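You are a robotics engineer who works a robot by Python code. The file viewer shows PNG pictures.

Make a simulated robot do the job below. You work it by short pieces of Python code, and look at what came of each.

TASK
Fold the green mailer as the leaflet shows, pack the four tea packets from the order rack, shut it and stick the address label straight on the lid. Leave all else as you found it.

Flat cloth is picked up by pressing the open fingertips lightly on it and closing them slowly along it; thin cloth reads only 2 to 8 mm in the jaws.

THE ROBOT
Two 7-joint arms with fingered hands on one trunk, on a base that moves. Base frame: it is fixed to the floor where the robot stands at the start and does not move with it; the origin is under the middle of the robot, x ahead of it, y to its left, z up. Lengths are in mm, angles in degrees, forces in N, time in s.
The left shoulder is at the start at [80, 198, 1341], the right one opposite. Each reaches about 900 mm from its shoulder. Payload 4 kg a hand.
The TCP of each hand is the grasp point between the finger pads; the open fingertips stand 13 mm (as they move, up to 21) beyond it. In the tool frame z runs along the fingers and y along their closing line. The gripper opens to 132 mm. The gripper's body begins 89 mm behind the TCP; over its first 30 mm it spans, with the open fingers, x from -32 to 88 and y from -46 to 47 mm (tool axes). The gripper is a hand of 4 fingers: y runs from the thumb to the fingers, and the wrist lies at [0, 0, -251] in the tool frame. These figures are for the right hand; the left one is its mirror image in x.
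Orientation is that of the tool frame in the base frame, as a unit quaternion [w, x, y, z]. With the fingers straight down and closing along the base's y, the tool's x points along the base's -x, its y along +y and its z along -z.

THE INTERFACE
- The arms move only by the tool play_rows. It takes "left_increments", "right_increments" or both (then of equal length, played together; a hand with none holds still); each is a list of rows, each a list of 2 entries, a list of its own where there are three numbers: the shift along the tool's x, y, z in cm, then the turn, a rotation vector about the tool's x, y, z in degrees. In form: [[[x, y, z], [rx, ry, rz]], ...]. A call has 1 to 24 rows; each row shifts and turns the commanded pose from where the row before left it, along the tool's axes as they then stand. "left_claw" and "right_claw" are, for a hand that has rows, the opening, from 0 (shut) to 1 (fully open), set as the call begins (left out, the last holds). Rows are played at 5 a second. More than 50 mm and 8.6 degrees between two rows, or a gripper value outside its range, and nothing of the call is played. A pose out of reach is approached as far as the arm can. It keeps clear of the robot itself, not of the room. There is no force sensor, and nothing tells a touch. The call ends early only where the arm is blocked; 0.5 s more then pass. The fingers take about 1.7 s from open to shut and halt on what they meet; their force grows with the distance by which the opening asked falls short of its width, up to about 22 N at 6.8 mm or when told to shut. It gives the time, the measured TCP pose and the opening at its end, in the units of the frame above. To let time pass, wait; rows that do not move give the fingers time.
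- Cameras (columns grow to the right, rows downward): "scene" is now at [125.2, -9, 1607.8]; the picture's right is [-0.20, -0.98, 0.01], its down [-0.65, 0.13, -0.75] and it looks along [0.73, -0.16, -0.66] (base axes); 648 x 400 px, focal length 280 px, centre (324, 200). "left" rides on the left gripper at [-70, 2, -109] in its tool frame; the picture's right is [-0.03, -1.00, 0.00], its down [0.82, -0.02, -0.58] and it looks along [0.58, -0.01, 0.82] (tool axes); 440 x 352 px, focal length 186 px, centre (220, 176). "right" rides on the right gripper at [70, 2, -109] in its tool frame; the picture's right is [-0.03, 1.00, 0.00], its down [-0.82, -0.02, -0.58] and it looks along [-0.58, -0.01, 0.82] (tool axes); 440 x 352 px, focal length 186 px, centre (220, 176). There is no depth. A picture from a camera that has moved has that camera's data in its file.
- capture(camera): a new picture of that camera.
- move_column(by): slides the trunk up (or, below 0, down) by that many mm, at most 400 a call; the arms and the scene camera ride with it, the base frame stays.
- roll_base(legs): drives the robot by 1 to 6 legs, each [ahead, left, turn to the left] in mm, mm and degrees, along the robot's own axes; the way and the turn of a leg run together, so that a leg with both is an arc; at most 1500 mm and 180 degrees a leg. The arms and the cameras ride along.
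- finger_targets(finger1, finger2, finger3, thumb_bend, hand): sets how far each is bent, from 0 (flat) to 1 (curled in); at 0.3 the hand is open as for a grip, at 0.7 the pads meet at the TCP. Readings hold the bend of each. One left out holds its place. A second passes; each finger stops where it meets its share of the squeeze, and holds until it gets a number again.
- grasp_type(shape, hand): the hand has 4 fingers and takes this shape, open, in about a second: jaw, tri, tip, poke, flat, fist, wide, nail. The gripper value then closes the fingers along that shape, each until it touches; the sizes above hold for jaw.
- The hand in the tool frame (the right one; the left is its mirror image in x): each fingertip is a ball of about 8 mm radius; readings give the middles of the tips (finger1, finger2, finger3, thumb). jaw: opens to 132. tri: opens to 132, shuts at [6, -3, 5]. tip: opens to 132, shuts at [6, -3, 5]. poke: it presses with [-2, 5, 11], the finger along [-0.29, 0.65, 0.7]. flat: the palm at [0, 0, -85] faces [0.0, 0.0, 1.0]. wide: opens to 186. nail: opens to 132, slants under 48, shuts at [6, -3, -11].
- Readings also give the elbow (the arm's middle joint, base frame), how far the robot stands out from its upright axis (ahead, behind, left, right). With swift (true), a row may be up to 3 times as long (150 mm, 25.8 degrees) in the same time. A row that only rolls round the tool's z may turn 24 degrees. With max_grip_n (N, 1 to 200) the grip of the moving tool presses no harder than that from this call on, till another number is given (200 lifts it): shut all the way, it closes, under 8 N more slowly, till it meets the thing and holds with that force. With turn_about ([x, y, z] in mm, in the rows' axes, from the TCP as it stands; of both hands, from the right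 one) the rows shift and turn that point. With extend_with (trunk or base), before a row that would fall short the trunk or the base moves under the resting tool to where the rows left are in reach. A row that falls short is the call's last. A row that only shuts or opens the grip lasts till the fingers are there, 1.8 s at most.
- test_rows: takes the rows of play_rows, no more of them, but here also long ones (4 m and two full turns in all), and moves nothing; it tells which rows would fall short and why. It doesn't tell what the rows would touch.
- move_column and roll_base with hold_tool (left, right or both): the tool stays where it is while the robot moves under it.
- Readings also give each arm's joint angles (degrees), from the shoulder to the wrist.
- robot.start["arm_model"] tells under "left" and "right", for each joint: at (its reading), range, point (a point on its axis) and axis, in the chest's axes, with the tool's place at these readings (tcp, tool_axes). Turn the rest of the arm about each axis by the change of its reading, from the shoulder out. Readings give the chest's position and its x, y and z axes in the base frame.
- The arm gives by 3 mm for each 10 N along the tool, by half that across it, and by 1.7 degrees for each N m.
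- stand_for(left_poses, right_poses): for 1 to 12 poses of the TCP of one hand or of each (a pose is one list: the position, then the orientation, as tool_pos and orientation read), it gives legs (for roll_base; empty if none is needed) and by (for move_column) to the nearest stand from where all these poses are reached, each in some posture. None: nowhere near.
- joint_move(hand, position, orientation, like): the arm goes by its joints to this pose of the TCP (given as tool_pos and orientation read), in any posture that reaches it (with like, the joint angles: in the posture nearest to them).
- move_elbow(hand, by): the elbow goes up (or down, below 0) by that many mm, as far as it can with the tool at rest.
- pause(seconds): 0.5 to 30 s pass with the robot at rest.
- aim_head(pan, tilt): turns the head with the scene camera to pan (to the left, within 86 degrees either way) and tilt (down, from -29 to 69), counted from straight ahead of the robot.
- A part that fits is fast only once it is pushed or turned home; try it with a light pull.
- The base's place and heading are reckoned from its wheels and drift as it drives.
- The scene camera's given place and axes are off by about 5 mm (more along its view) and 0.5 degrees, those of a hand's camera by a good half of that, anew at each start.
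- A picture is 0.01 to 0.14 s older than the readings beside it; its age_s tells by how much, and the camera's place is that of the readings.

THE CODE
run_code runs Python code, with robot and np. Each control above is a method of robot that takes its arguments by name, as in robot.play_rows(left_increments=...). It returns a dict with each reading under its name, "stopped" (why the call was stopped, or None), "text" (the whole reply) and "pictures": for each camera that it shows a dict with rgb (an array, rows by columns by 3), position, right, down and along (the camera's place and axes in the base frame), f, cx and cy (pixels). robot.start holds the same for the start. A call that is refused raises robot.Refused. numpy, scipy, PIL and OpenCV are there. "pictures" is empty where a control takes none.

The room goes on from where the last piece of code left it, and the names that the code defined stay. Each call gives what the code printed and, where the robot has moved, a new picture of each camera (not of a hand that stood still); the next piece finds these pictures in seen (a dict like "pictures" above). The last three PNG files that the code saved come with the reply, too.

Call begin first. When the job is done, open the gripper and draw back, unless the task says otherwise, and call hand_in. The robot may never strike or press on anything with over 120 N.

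Request:
begin()

```text
The code runs in /workdir/runs/start0.
time: 0.0
left_tool_pos: [366.0, 130.4, 953.8]
left_orientation: [0.0, 0.001, 1.0, -0.001]
left_opening: 131.8
left_shape: jaw
left_bend: [0.3, 0.3, 0.3, 0.3]
left_fingertips: [[-18.0, 73.9, 5.1], [17.0, 74.0, 5.5], [17.9, -73.6, 6.2], [-18.5, -73.4, 4.1]]
left_joint angles: [-14.5, -44.2, 76.0, 86.2, 106.4, 162.8, -148.8]
left_elbow: [79.9, 196.3, 1094.8]
right_tool_pos: [366.3, -128.1, 899.1]
right_orientation: [0.0, 0.0, 1.0, -0.002]
right_opening: 132.1
right_shape: jaw
right_bend: [0.3, 0.3, 0.3, 0.3]
right_fingertips: [[18.0, 73.8, 5.3], [-17.8, 74.5, 4.7], [-18.6, -73.7, 4.9], [18.4, -73.7, 5.2]]
right_joint angles: [-12.7, -34.3, 53.5, 95.8, 115.8, 153.0, 38.4]
right_elbow: [76.0, -199.4, 1054.8]
trunk travel left (down, up): [-750.0, 90.0]
robot x, y, heading: [1.4, 1.1, 0.1]
stands out: [461.0, 275.0, 300.0, 276.0]
chest position: [8.8, 7.4, 1341.4]
chest axes: [[1.0, 0.0, -0.0063], [0.0, 1.0, -0.0053], [0.0063, 0.0053, 1.0]]
head pan, tilt: [-11.7, 41.2]
at 0 s; pictures: scene, right, left
```

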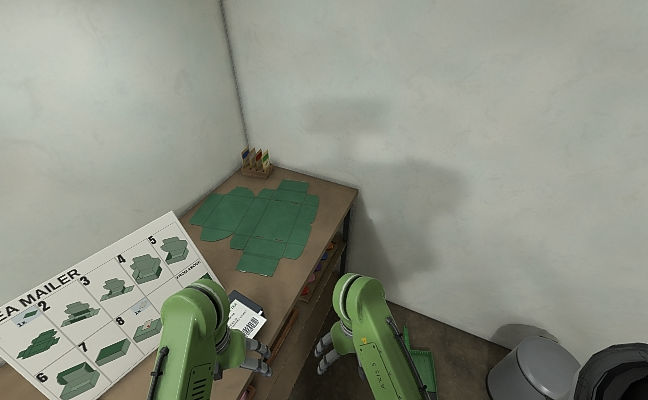

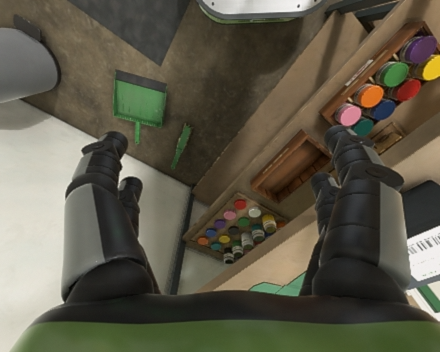

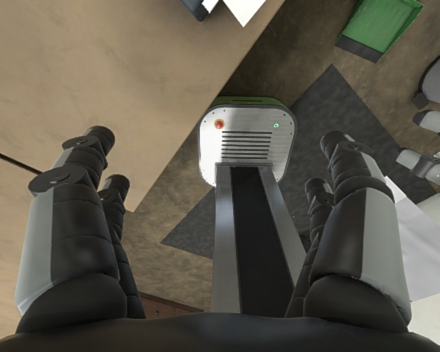

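```python
import json, time
print(robot.start.keys())
print(robot.start['arm_model'])
from PIL import Image
def save(p, name, scale=2, crop=None):
    im=Image.fromarray(p['rgb'] if isinstance(p,dict) else p)
    if crop: im=im.crop(crop)
    im=im.resize((int(im.width*scale),int(im.height*scale)),Image.LANCZOS); im.save(name)
r=robot.aim_head(pan=35,tilt=42)
print(r['text'])
p=robot.capture(camera='scene')['pictures']['scene']
save(p,'a.png',2.5)
print({k:v for k,v in p.items() if k!='rgb'})
```

```text
dict_keys(['stopped', 'text', 'time', 'left_tool_pos', 'left_orientation', 'left_opening', 'left_shape', 'left_bend', 'left_fingertips', 'left_joint angles', 'left_elbow', 'right_tool_pos', 'right_orientation', 'right_opening', 'right_shape', 'right_bend', 'right_fingertips', 'right_joint angles', 'right_elbow', 'trunk travel left (down, up)', 'robot x, y, heading', 'stands out', 'chest position', 'chest axes', 'head pan, tilt', 'pictures', 'arm_model'])
{'left': {'at': [-14.54, -44.18, 76.0, 86.23, 106.45, 162.84, -148.83], 'range': [[-107.0, 107.0], [-66.0, 124.0], [-26.0, 95.0], [2.0, 147.0], [-164.0, 164.0], [-164.0, 164.0], [-172.0, 172.0]], 'point': [[70.9, 189.8, 100.9], [71.5, 190.4, 0.9], [-41.0, 220.4, -120.1], [75.1, 191.1, -243.2], [174.9, 165.2, -228.6], [351.5, 118.7, -130.2], [352.3, 119.3, -200.2]], 'axis': [[-0.0063, -0.0053, 1.0], [-0.251, -0.968, -0.0067], [-0.251, -0.968, -0.0067], [-0.251, -0.968, -0.0067], [-0.8513, 0.2241, -0.4744], [-0.7469, 0.4435, 0.4954], [-0.0119, -0.0092, 0.9999]], 'slides': [False, False, False, False, False, False, False], 'tcp': [354.5, 121.0, -381.5], 'tool_axes': [[-0.9999, -0.0001, -0.0119], [-0.0002, 1.0, 0.0092], [0.0119, 0.0092, -0.9999]]}, 'right': {'at': [-12.73, -34.28, 53.52, 95.83, 115.81, 153.02, 38.43], 'range':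 [[-107.0, 107.0], [-66.0, 124.0], [-26.0, 95.0], [2.0, 147.0], [-164.0, 164.0], [-164.0, 164.0], [-172.0, 172.0]], 'point': [[70.9, -205.2, 98.8], [71.6, -204.7, -1.2], [-19.8, -224.8, -140.7], [68.3, -204.3, -286.7], [169.4, -181.5, -277.2], [352.1, -140.6, -187.9], [352.9, -139.9, -257.9]], 'axis': [[0.0063, 0.0053, -1.0], [0.2203, -0.9754, -0.0038], [0.2203, -0.9754, -0.0038], [0.2203, -0.9754, -0.0038], [0.8808, 0.1973, 0.4304], [0.6842, 0.5429, -0.487], [0.0118, 0.0096, -0.9999]], 'slides': [False, False, False, False, False, False, False], 'tcp': [355.1, -138.2, -439.2], 'tool_axes': [[-0.9999, 0.0001, -0.0118], [0.0, 1.0, 0.0095], [0.0118, 0.0096, -0.9999]]}}
time: 1.5
left_tool_pos: [366.2, 130.8, 953.8]
left_orientation: [-0.001, 0.001, 1.0, -0.001]
left_opening: 131.8
left_shape: jaw
left_bend: [0.3, 0.3, 0.3, 0.3]
left_fingertips: [[-18.0, 73.9, 5.1], [17.0, 74.0, 5.5], [17.9, -73.6, 6.2], [-18.5, -73.4, 4.1]]
left_joint angles: [-14.4, -44.2, 76.1, 86.1, 106.5, 162.9, -149.0]
left_elbow: [81.0, 196.3, 1098.1]
right_tool_pos: [366.4, -127.7, 899.5]
right_orientation: [-0.001, 0.0, 1.0, -0.002]
right_opening: 132.1
right_shape: jaw
right_bend: [0.3, 0.3, 0.3, 0.3]
right_fingertips: [[18.0, 73.8, 5.3], [-17.8, 74.5, 4.7], [-18.6, -73.7, 4.9], [18.4, -73.7, 5.2]]
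right_joint angles: [-12.8, -34.3, 53.8, 95.6, 115.6, 153.2, 38.3]
right_elbow: [76.2, -198.7, 1056.0]
trunk travel left (down, up): [-750.0, 90.0]
robot x, y, heading: [1.4, 1.1, 0.1]
stands out: [462.0, 275.0, 299.0, 276.0]
chest position: [8.9, 7.4, 1341.3]
chest axes: [[1.0, 0.0, -0.0063], [0.0, 1.0, -0.0053], [0.0063, 0.0053, 1.0]]
head pan, tilt: [34.9, 42.0]
{'position': array([ 110.9,   58. , 1606.2]), 'right': array([ 5.724e-01, -8.200e-01,  8.000e-04]), 'down': array([-0.5535, -0.387 , -0.7375]), 'along': array([ 0.605 ,  0.4217, -0.6754]), 'f': 280.5, 'cx': 324.0, 'cy': 200.0, 'age_s': 0.094}
at 2 s; pictures: scene, a.png
```

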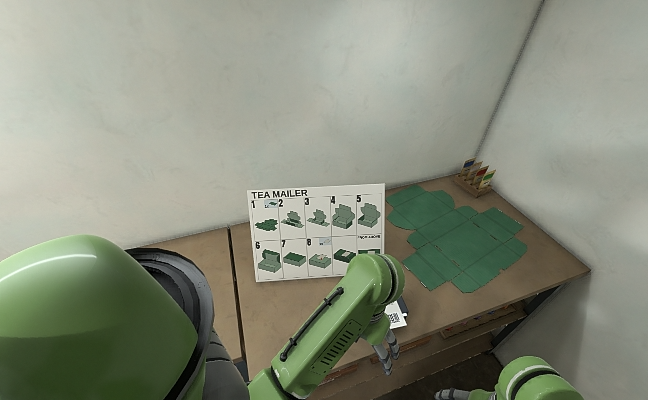

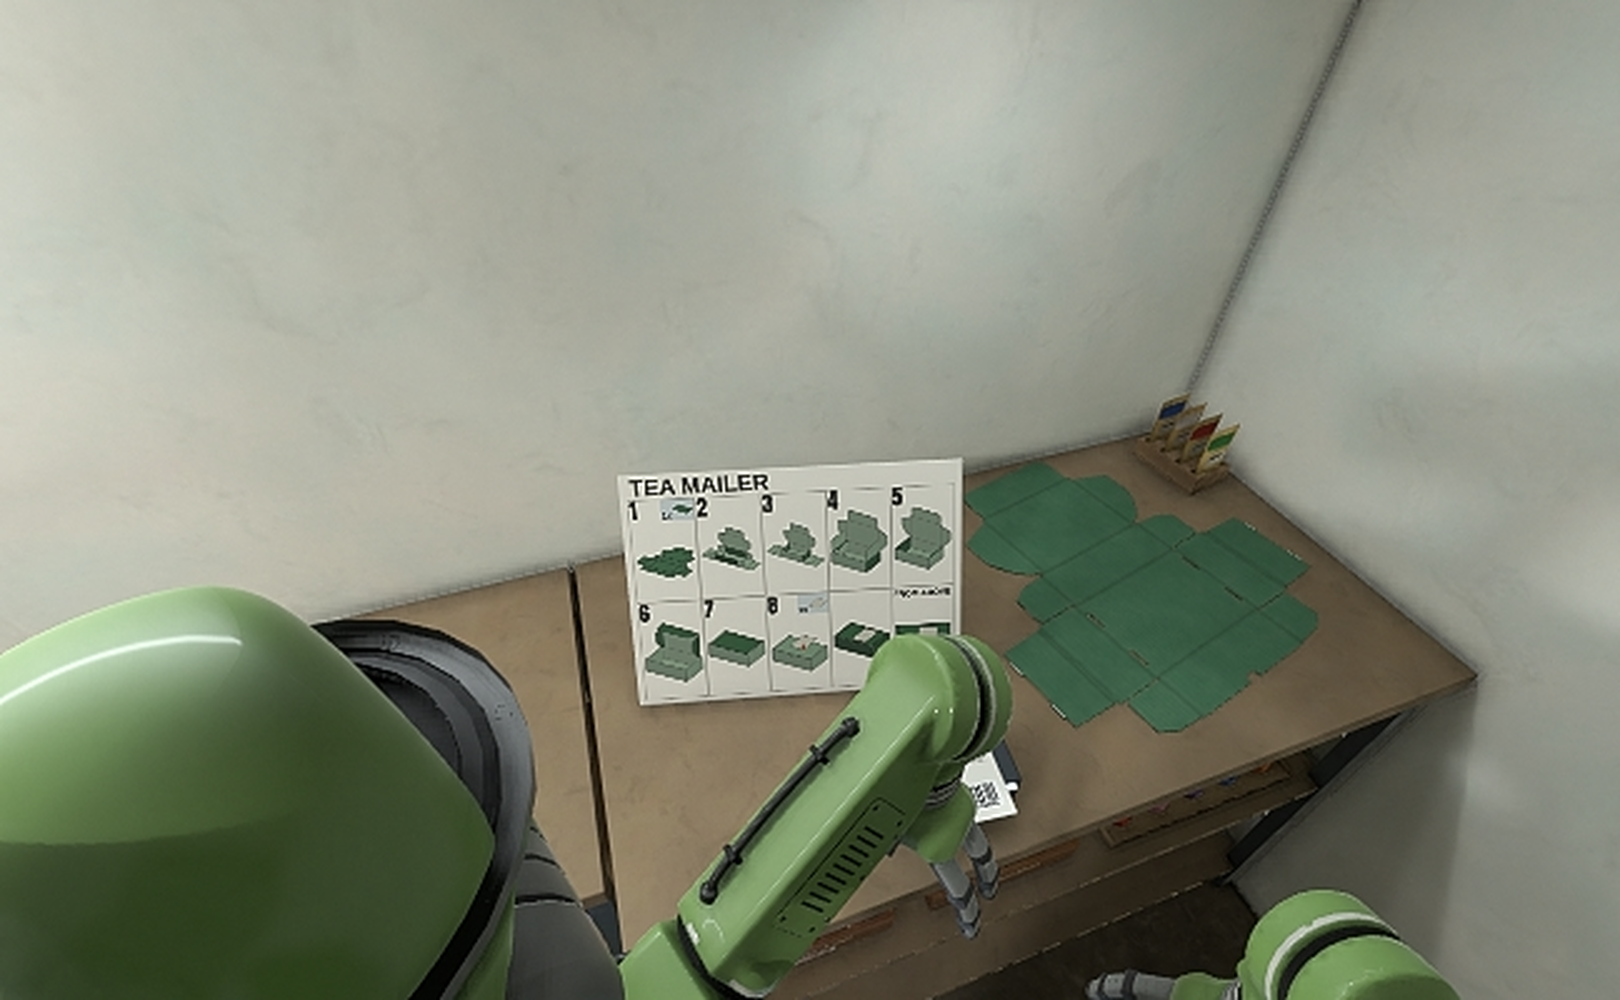

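```python
from scipy.spatial.transform import Rotation as Rot
import cv2
np.set_printoptions(precision=2,suppress=True,linewidth=150)
def ray(p,u,v):
    d=np.array(p['along'])+np.array(p['right'])*(u-p['cx'])/p['f']+np.array(p['down'])*(v-p['cy'])/p['f']
    return np.array(p['position'],float), d/np.linalg.norm(d)
def hit(p,u,v,z):
    o,d=ray(p,u,v); return o+d*(z-o[2])/d[2]
def proj(p,X):
    d=np.array(X,float)-p['position']
    a=d@p['along']
    return np.stack([p['cx']+p['f']*(d@p['right'])/a, p['cy']+p['f']*(d@p['down'])/a],-1)
def tri(obs):
    A=np.zeros((3,3));b=np.zeros(3)
    for p,u,v in obs:
        o,d=ray(p,u,v); M=np.eye(3)-np.outer(d,d); A+=M;b+=M@o
    X=np.linalg.solve(A,b)
    return X,[np.round(proj(p,X)-[u,v],1).tolist() for p,u,v in obs]
def cap(c='scene'): return robot.capture(camera=c)['pictures'][c]
P0=robot.start['pictures']; P1=p
ims=[]
for pan,tilt in [(-70,55),(-20,60),(15,65),(80,55)]:
    robot.aim_head(pan=pan,tilt=tilt); ims.append(cap())
Image.fromarray(np.vstack([np.hstack([ims[0]['rgb'],ims[1]['rgb']]),np.hstack([ims[2]['rgb'],ims[3]['rgb']])])).save('a.png')
```

```text
at 9 s; pictures: scene, a.png
```

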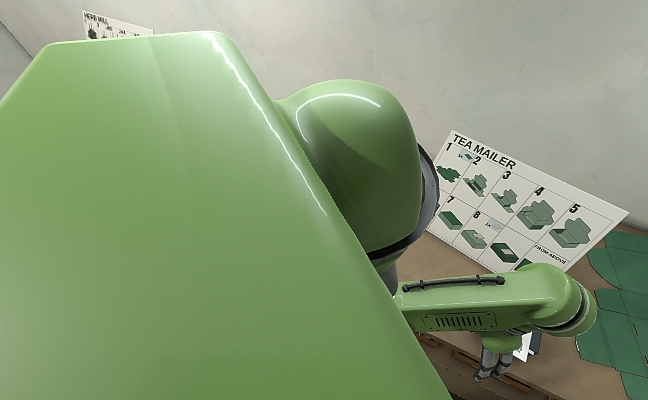

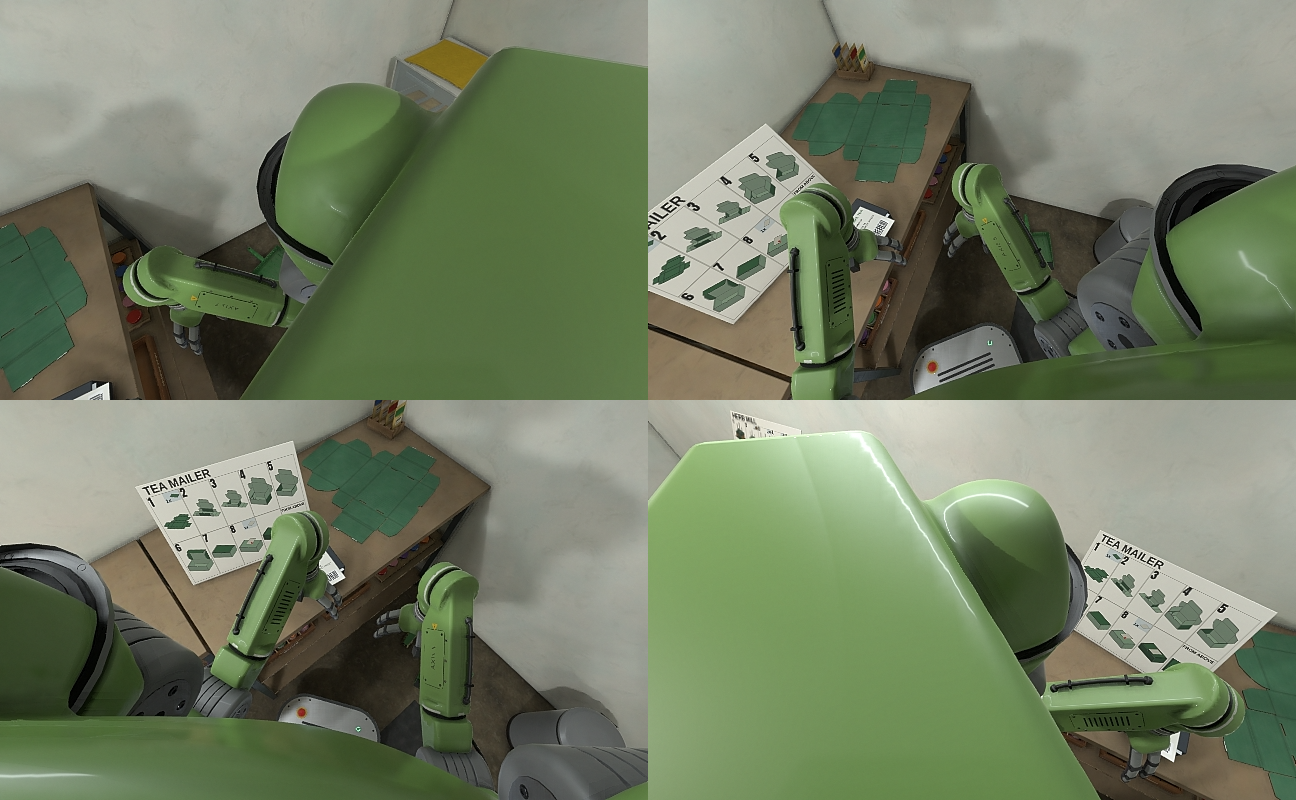

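```python
save(ims[2],'a.png',2.5); save(P0['left'],'b.png',2.5); save(P0['right'],'c.png',2.5)
for k in ['left','right']: print({kk:v for kk,v in P0[k].items() if kk!='rgb'})
print(tri([(P0['left'],132,212),(ims[2],273,298)]))
```

```text
{'position': array([ 435.3,  132.1, 1062.6]), 'right': array([ 0.02, -1.  ,  0.  ]), 'down': array([-0.81, -0.02,  0.58]), 'along': array([-0.58, -0.02, -0.82]), 'f': 185.9, 'cx': 220.0, 'cy': 176.0, 'age_s': 0.087}
{'position': array([ 296.6, -126.7, 1008.3]), 'right': array([ 0.03,  1.  , -0.  ]), 'down': array([ 0.82, -0.02,  0.58]), 'along': array([ 0.58, -0.02, -0.82]), 'f': 185.9, 'cx': 220.0, 'cy': 176.0, 'age_s': 0.075}
(array([158.92, 227.32, 813.19]), [[35.5, 4.6], [-18.5, -15.7]])
at 9 s; pictures: a.png, b.png, c.png
```

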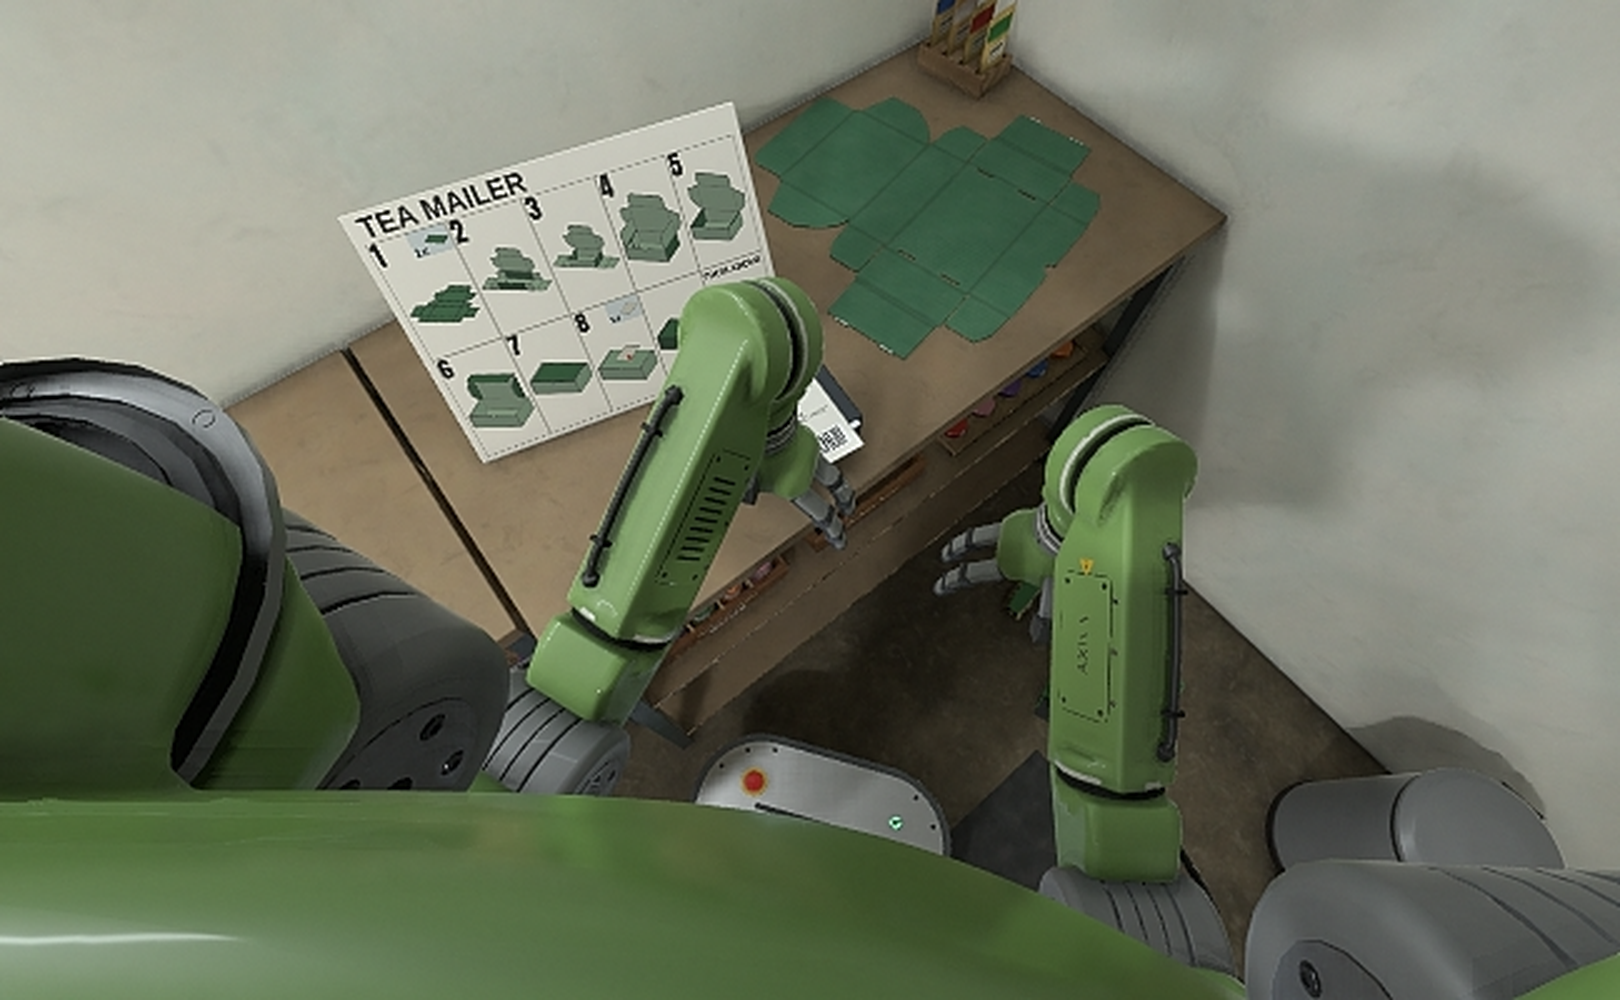

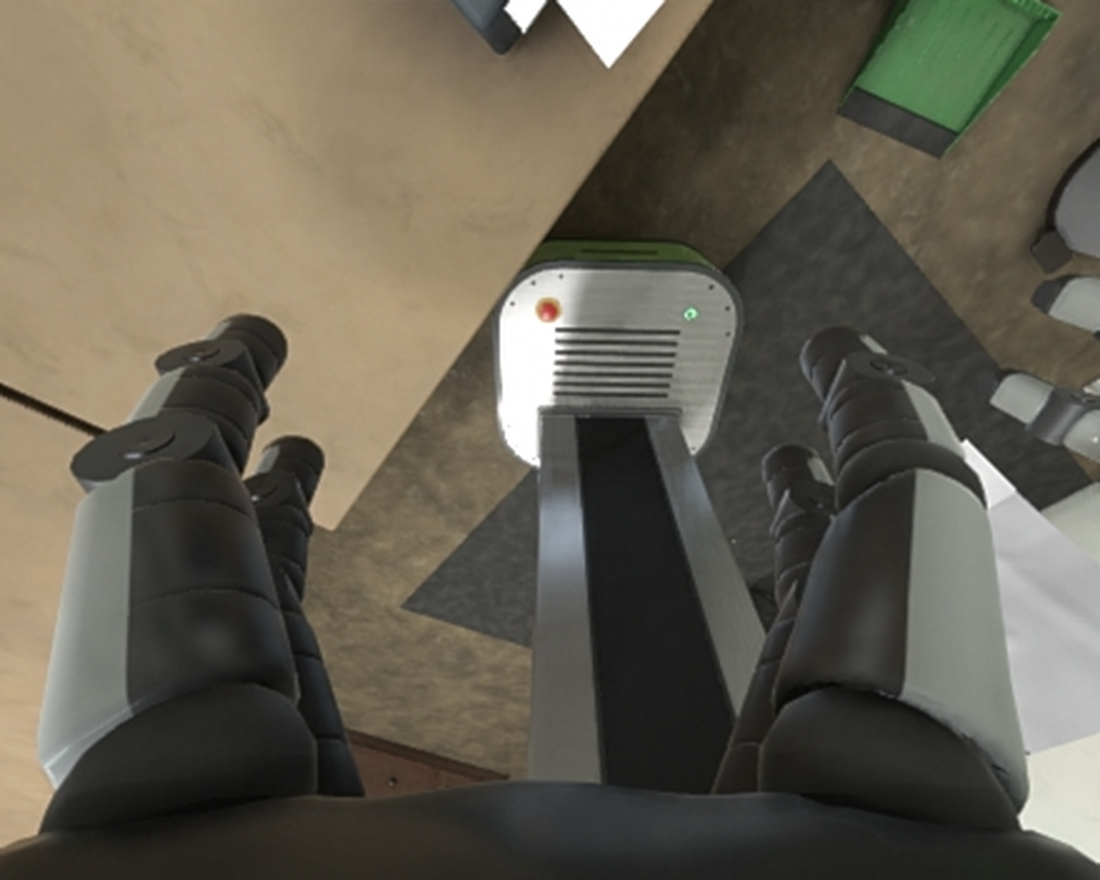

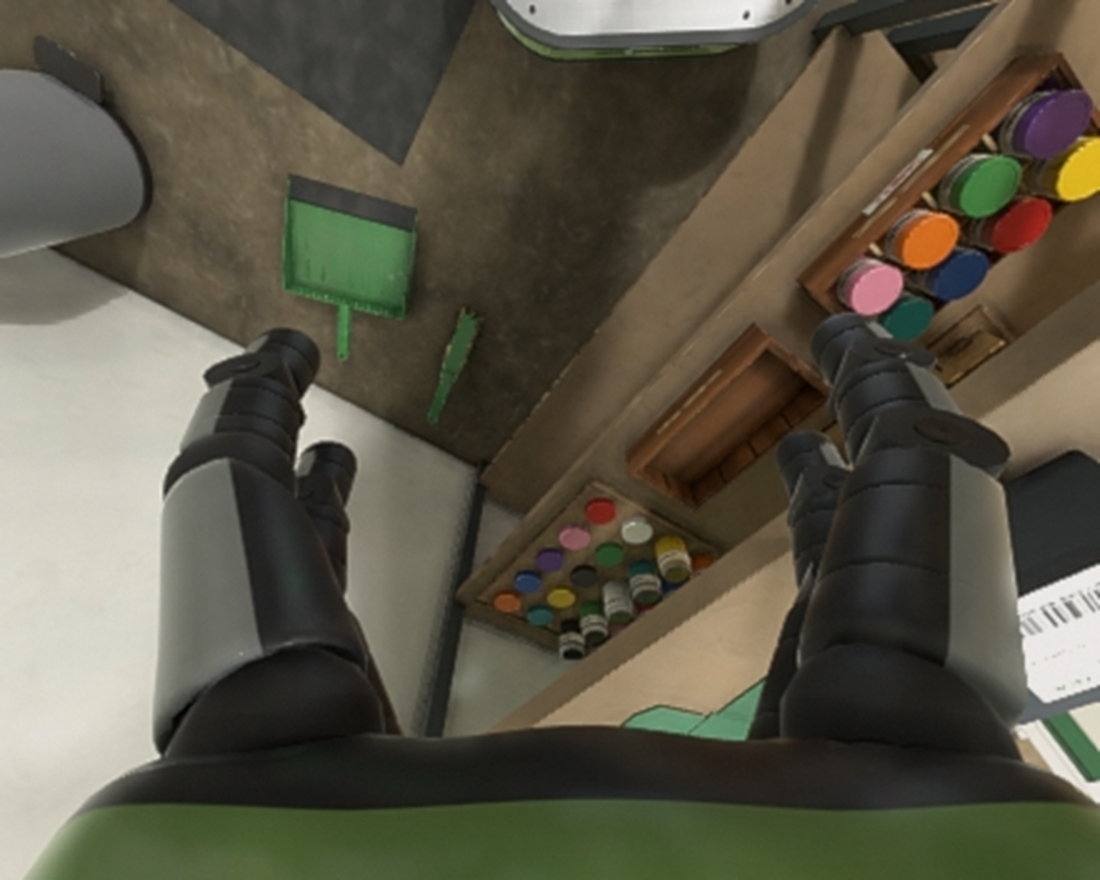

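```python
robot.aim_head(pan=10,tilt=48); A=cap()
r=robot.move_column(by=85); print(r['text'])
B=cap(); L=cap('left'); R=cap('right')
save(A,'a.png',2.5); save(B,'b.png',2.5)
print(A['position'],B['position'])
```

```text
time: 11.8
left_tool_pos: [367.6, 130.7, 1039.6]
left_orientation: [0.0, 0.001, 1.0, -0.002]
left_opening: 131.8
left_shape: jaw
left_bend: [0.3, 0.3, 0.3, 0.3]
left_fingertips: [[-18.0, 73.9, 5.1], [17.0, 74.0, 5.5], [17.9, -73.6, 6.2], [-18.5, -73.4, 4.1]]
left_joint angles: [-14.5, -44.8, 77.2, 85.6, 106.7, 162.7, -148.7]
left_elbow: [81.8, 197.2, 1178.1]
right_tool_pos: [365.3, -127.9, 983.7]
right_orientation: [-0.001, 0.0, 1.0, -0.002]
right_opening: 132.1
right_shape: jaw
right_bend: [0.3, 0.3, 0.3, 0.3]
right_fingertips: [[18.0, 73.8, 5.3], [-17.8, 74.5, 4.7], [-18.6, -73.7, 4.9], [18.4, -73.7, 5.2]]
right_joint angles: [-12.7, -35.6, 55.7, 94.6, 116.3, 152.4, 38.9]
right_elbow: [73.0, -199.9, 1141.5]
trunk travel left (down, up): [-835.0, 5.0]
robot x, y, heading: [1.4, 1.1, 0.1]
stands out: [462.0, 275.0, 300.0, 276.0]
chest position: [8.3, 7.7, 1424.4]
chest axes: [[1.0, 0.0, -0.0062], [0.0, 1.0, -0.0054], [0.0062, 0.0054, 1.0]]
head pan, tilt: [10.1, 48.0]
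[ 120.    22.8 1597.6] [ 120.2   23.2 1679.9]
at 12 s; pictures: scene, right, left, a.png, b.png
```

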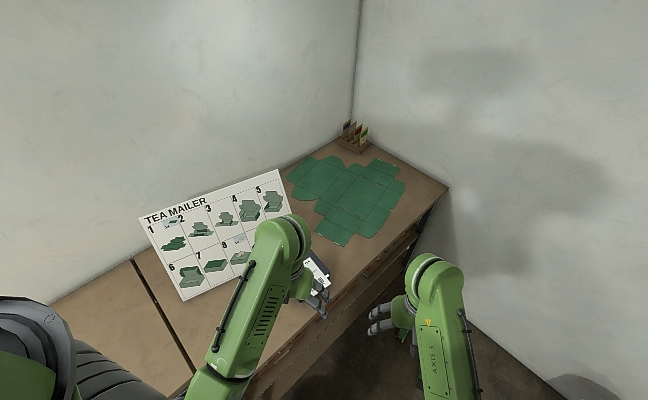

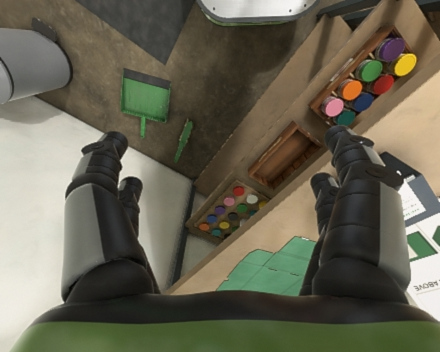

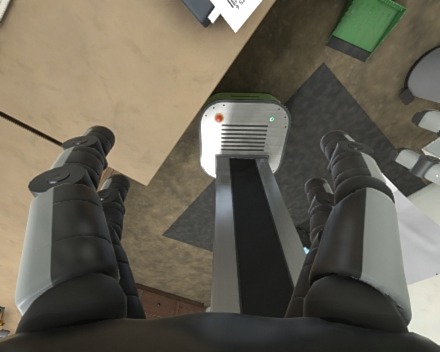

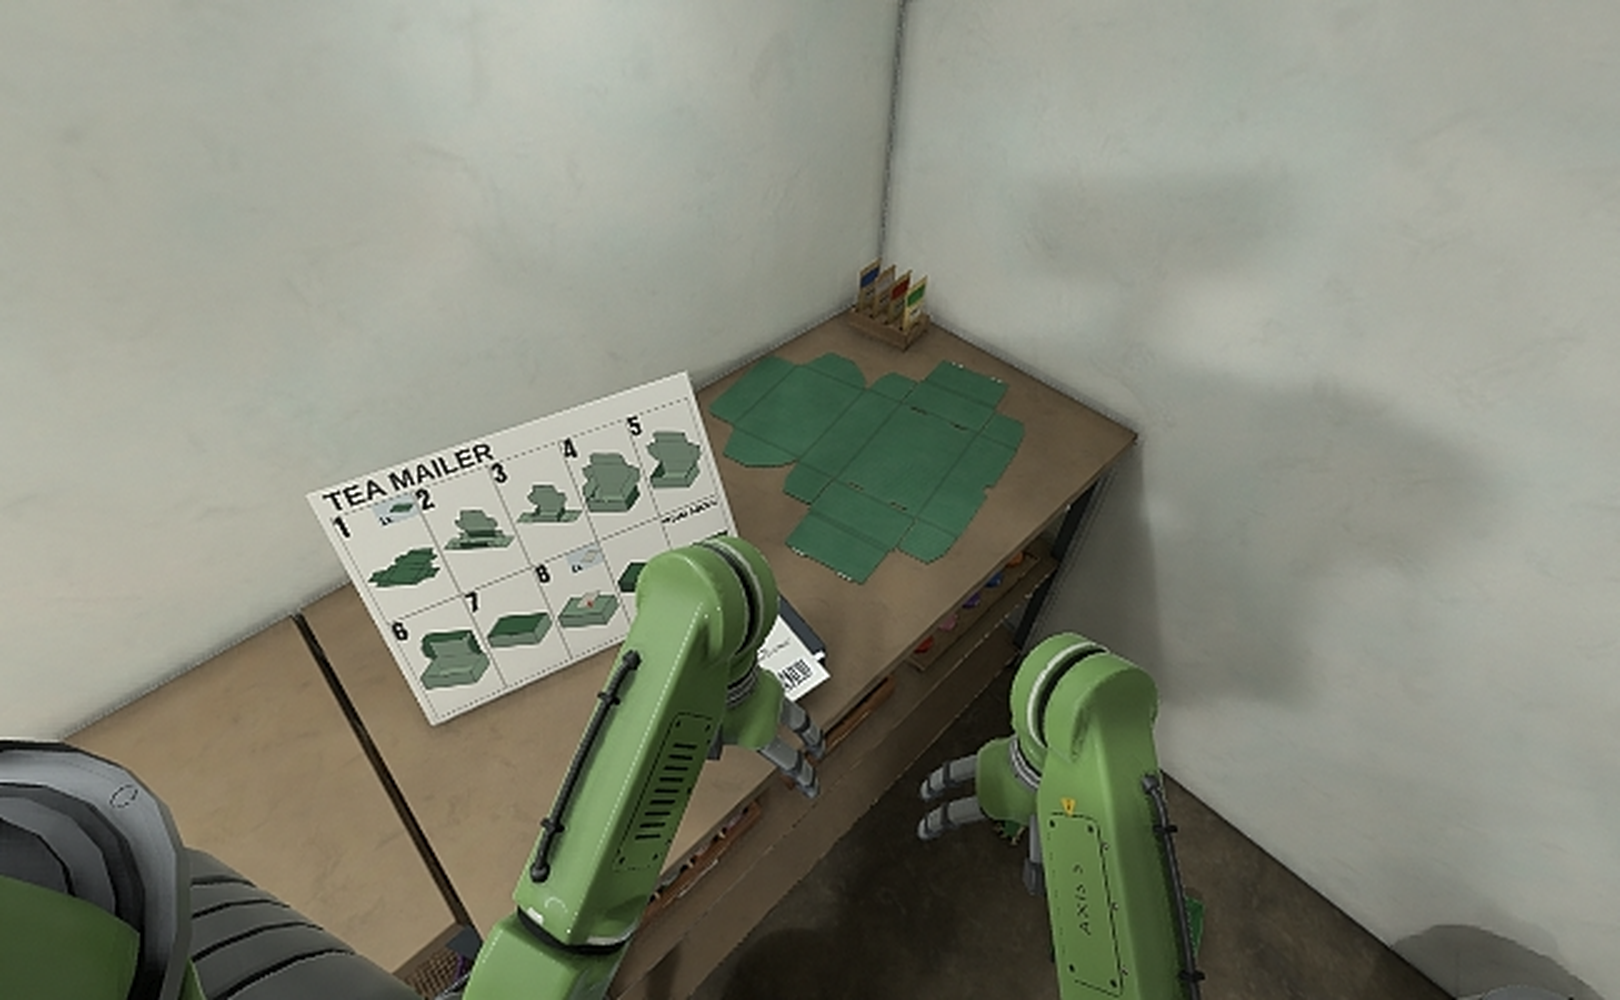

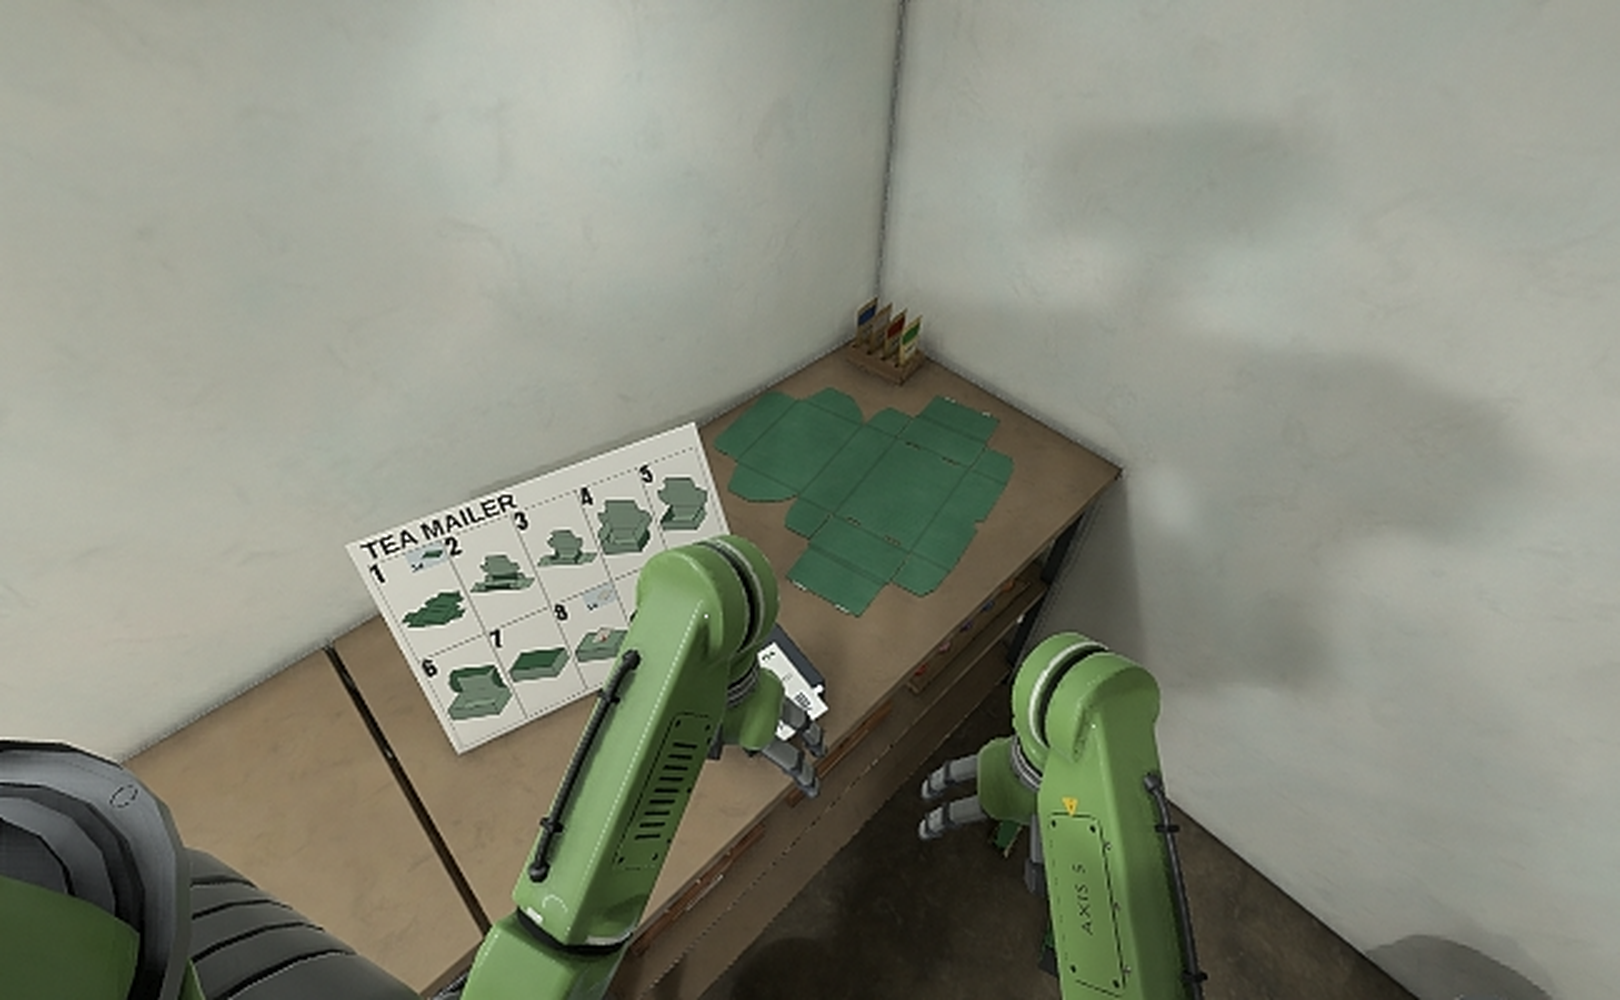

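```python
s=2.5
print(tri([(A,1137/s,437/s),(B,1121/s,470/s)]))
print(tri([(A,862/s,583/s),(B,858/s,615/s)]))
print(tri([(A,297/s,615/s),(B,328/s,648/s)]))
print('corner',tri([(P0['left'],132,212),(L,145,185)]))
print('leaflet tl',tri([(A,305/s,494/s),(B,345/s,545/s)]),tri([(A,686/s,372/s),(B,696/s,422/s)]),tri([(A,435/s,724/s),(B,461/s,753/s)]))
for z in (850,870,890):
    print(z,[hit(B,u/s,v/s,z) for u,v in [(1121,470),(878,330),(328,648),(858,615),(640,935)]])
print('floor',[hit(R,u,v,0) for u,v in [(146,105),(184,140),(72,75),(22,85),(195,190),(130,150)]])
```

```text
(array([1096.96, -383.59,  760.7 ]), [[-0.0, -0.0], [0.0, 0.0]])
(array([687.27,  47.46, 788.51]), [[-0.2, -0.0], [0.2, 0.0]])
(array([490.1 , 767.29, 808.98]), [[-0.3, 0.2], [0.2, -0.2]])
corner (array([167.07, 296.63, 809.53]), [[-0.7, -0.3], [0.6, 0.3]])
leaflet tl (array([ 495.79,  603.31, 1072.09]), [[-0.1, 0.0], [0.1, -0.1]]) (array([ 771.56,  290.04, 1057.49]), [[0.4, -0.1], [-0.4, 0.1]]) (array([381.29, 504.15, 821.91]), [[-0.1, 0.1], [0.1, -0.1]])
850 [array([1002.14, -343.9 ,  850.  ]), array([1320.8 ,   94.34,  850.  ]), array([472.04, 732.6 , 850.  ]), array([648.14,  46.39, 850.  ]), array([230.71, 215.42, 850.  ])]
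870 [array([ 980.89, -335.06,  870.  ]), array([1291.87,   92.63,  870.  ]), array([463.56, 715.5 , 870.  ]), array([635.42,  45.83, 870.  ]), array([228.04, 210.78, 870.  ])]
890 [array([ 959.63, -326.21,  890.  ]), array([1262.93,   90.91,  890.  ]), array([455.08, 698.4 , 890.  ]), array([622.69,  45.27, 890.  ]), array([225.38, 206.15, 890.  ])]
floor [array([ 565.12, -554.89,    0.  ]), array([ 783.59, -368.42,    0.  ]), array([ 405.92, -902.26,    0.  ]), array([  446.23, -1193.53,     0.  ]), array([1194.18, -340.68,    0.  ]), array([ 845.58, -732.4 ,    0.  ])]
at 12 s; pictures: none, as the robot has not moved
```

```python
ZT=800
c0=np.array([167,297.]); c1=hit(B,1121/s,470/s,ZT)[:2]; print(c1)
U=(c1-c0)/np.linalg.norm(c1-c0); V=np.array([-U[1],U[0]]); print(U,V,np.degrees(np.arctan2(V[1],V[0])))
def T2B(u,v,z): return np.array([*(c0+u*U+v*V),z])
def B2T(X): d=np.array(X[:2])-c0; return np.array([d@U,d@V,X[2]])
def ortho(p,u0,u1,v0,v1,z,sc=1.0,grid=100):
    us=np.arange(u0,u1,1/sc); vs=np.arange(v1,v0,-1/sc)
    UU,VV=np.meshgrid(us,vs)
    X=np.stack([c0[0]+UU*U[0]+VV*V[0],c0[1]+UU*U[1]+VV*V[1],np.full_like(UU,z)],-1)
    q=proj(p,X).astype(np.float32)
    q[((X-p['position'])@p['along'])<1]=-10
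    im=cv2.remap(p['rgb'],q[...,0]-0.5,q[...,1]-0.5,cv2.INTER_CUBIC)
    if grid:
        ov=im.copy()
        for g in range(int(np.ceil(u0/grid))*grid,int(u1),grid):
            x=int((g-u0)*sc); cv2.line(ov,(x,0),(x,im.shape[0]),(255,255,0),1); cv2.putText(im,str(g),(x+2,12),0,0.4,(255,255,0),1);cv2.putText(ov,str(g),(x+2,12),0,0.4,(255,255,0),1)
        for g in range(int(np.ceil(v0/grid))*grid,int(v1),grid):
            y=int((v1-g)*sc); cv2.line(ov,(0,y),(im.shape[1],y),(255,255,0),1); cv2.putText(im,str(g),(2,y-2),0,0.4,(255,255,0),1);cv2.putText(ov,str(g),(2,y-2),0,0.4,(255,255,0),1)
        im=cv2.addWeighted(im,0.75,ov,0.25,0)
    return im
Image.fromarray(ortho(A,-100,1250,-100,700,ZT,1.1)).save('a.png')
Image.fromarray(np.hstack([ortho(R,-300,1300,-1200,300,0,0.5),ortho(L,-300,1300,-1200,300,0,0.5)])).save('b.png')
print(B2T([0,0,0]))
print(tri([(P0['left'],198,130),(L,200,127)]))
for z in (200,250,300): print([hit(L,u,v,z) for u,v in [(200,127),(286,125),(243,101)]])
```

```text
[1055.28 -366.02]
[ 0.8 -0.6] [0.6 0.8] 53.26187433994196
[  43.82 -337.9     0.  ]
(array([ -76.67,  271.7 , -220.53]), [[0.6, 0.4], [-0.5, -0.4]])
[array([ 79.14, 226.52, 200.  ]), array([ 101.79, -223.6 ,  200.  ]), array([215.22,  13.21, 200.  ])]
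[array([ 98.01, 221.6 , 250.  ]), array([ 119.46, -204.76,  250.  ]), array([226.9 ,  19.55, 250.  ])]
[array([116.88, 216.68, 300.  ]), array([ 137.14, -185.92,  300.  ]), array([238.59,  25.89, 300.  ])]
at 12 s; pictures: a.png, b.png
```

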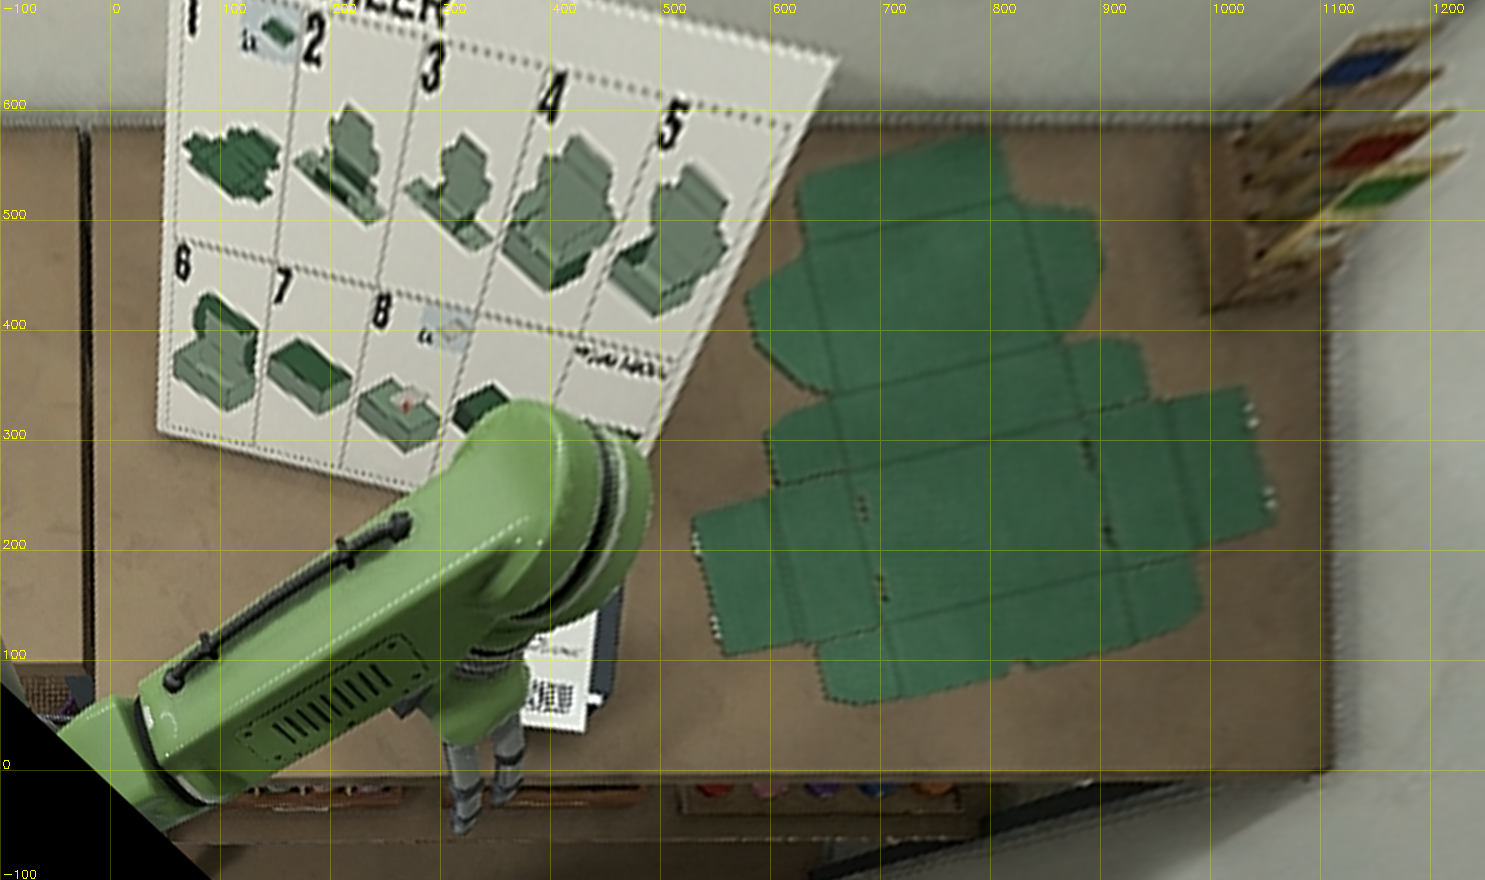

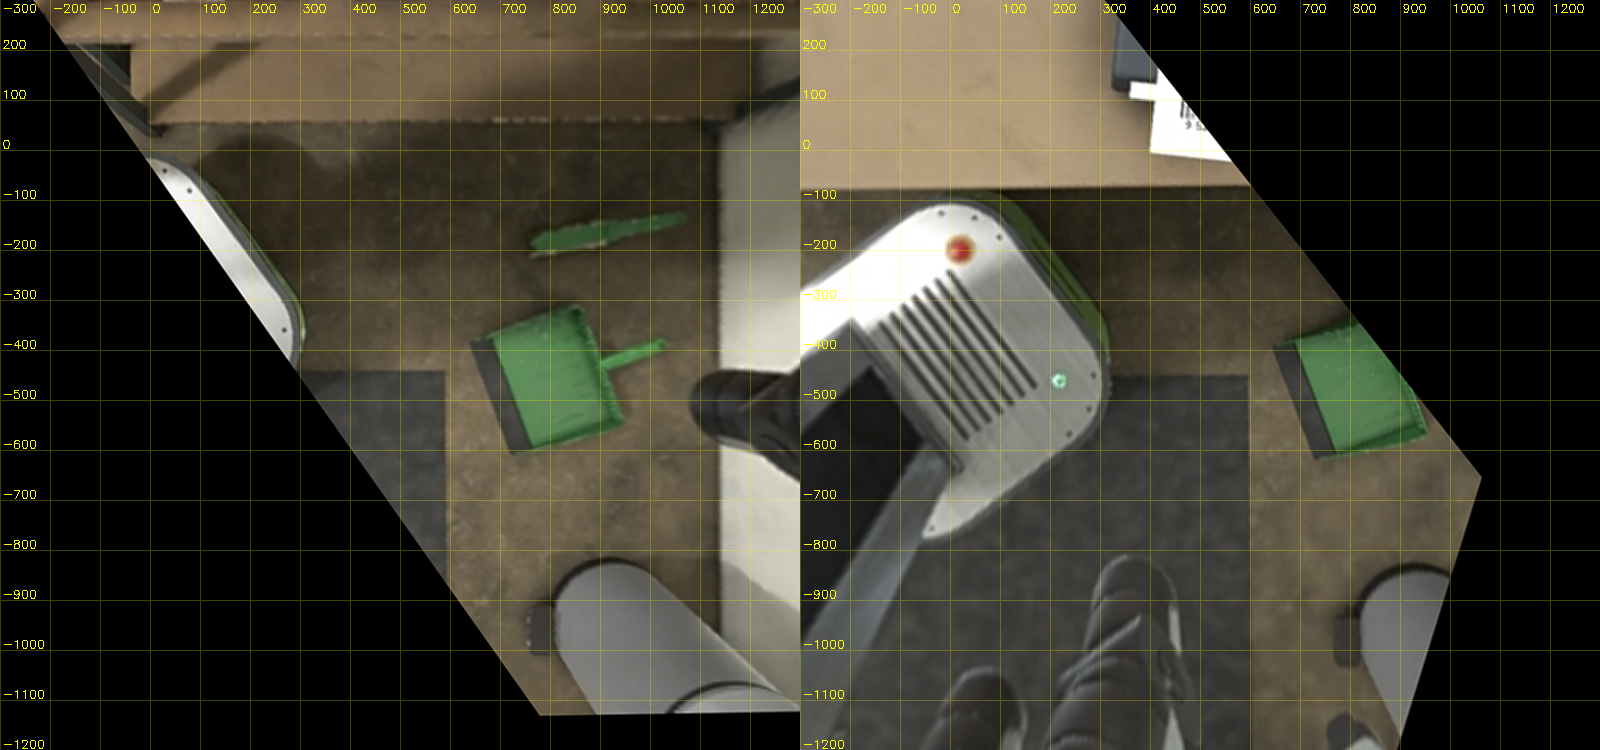

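```python
def q2R(q): return Rot.from_quat([q[1],q[2],q[3],q[0]]).as_matrix()
def R2q(R): q=Rot.from_matrix(R).as_quat(); return [float(q[3]),float(q[0]),float(q[1]),float(q[2])]
Rd=np.array([[-U[0]*0-V[0],-U[0],0],[-V[1],-U[1],0],[0,0,-1.]])
print(np.linalg.det(Rd))
print(robot.stand_for(right_poses=[list(T2B(900,225,850))+R2q(Rd)],left_poses=[list(T2B(700,225,850))+R2q(Rd)]))
print(robot.stand_for(right_poses=[list(T2B(1030,480,950))+R2q(Rd)]))
r=robot.roll_base(legs=[[0,0,53.2],[0,-150,0]]); print(r['text'])
robot.aim_head(pan=-10,tilt=45)
```

```text
1.0
{'stopped': None, 'text': 'legs: None\nby: None', 'legs': None, 'by': None, 'pictures': {}}
{'stopped': None, 'text': 'legs: None\nby: None', 'legs': None, 'by': None, 'pictures': {}}
time: 16.3
left_tool_pos: [235.4, 283.1, 1040.6]
left_orientation: [-0.001, -0.454, 0.891, -0.001]
left_opening: 131.8
left_shape: jaw
left_bend: [0.3, 0.3, 0.3, 0.3]
left_fingertips: [[-18.0, 73.9, 5.1], [17.0, 74.0, 5.5], [17.9, -73.6, 6.2], [-18.5, -73.4, 4.1]]
left_joint angles: [-13.8, -46.6, 77.3, 87.5, 107.0, 162.5, -149.1]
left_elbow: [8.3, 90.9, 1182.4]
right_tool_pos: [446.1, 128.8, 985.1]
right_orientation: [-0.001, -0.453, 0.891, 0.001]
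right_opening: 132.1
right_shape: jaw
right_bend: [0.3, 0.3, 0.3, 0.3]
right_fingertips: [[18.0, 73.8, 5.3], [-17.8, 74.5, 4.7], [-18.6, -73.7, 4.9], [18.4, -73.7, 5.2]]
right_joint angles: [-14.0, -36.6, 56.1, 95.7, 115.6, 152.8, 39.7]
right_elbow: [327.6, -151.3, 1141.8]
trunk travel left (down, up): [-832.0, 8.0]
robot x, y, heading: [125.1, -90.3, 53.8]
stands out: [462.0, 275.0, 290.0, 289.0]
chest position: [135.5, -77.2, 1425.0]
chest axes: [[0.5885, 0.8084, -0.0115], [-0.8084, 0.5886, 0.0017], [0.0082, 0.0083, 0.9999]]
head pan, tilt: [10.1, 48.0]
at 18 s; pictures: scene, right, left
```

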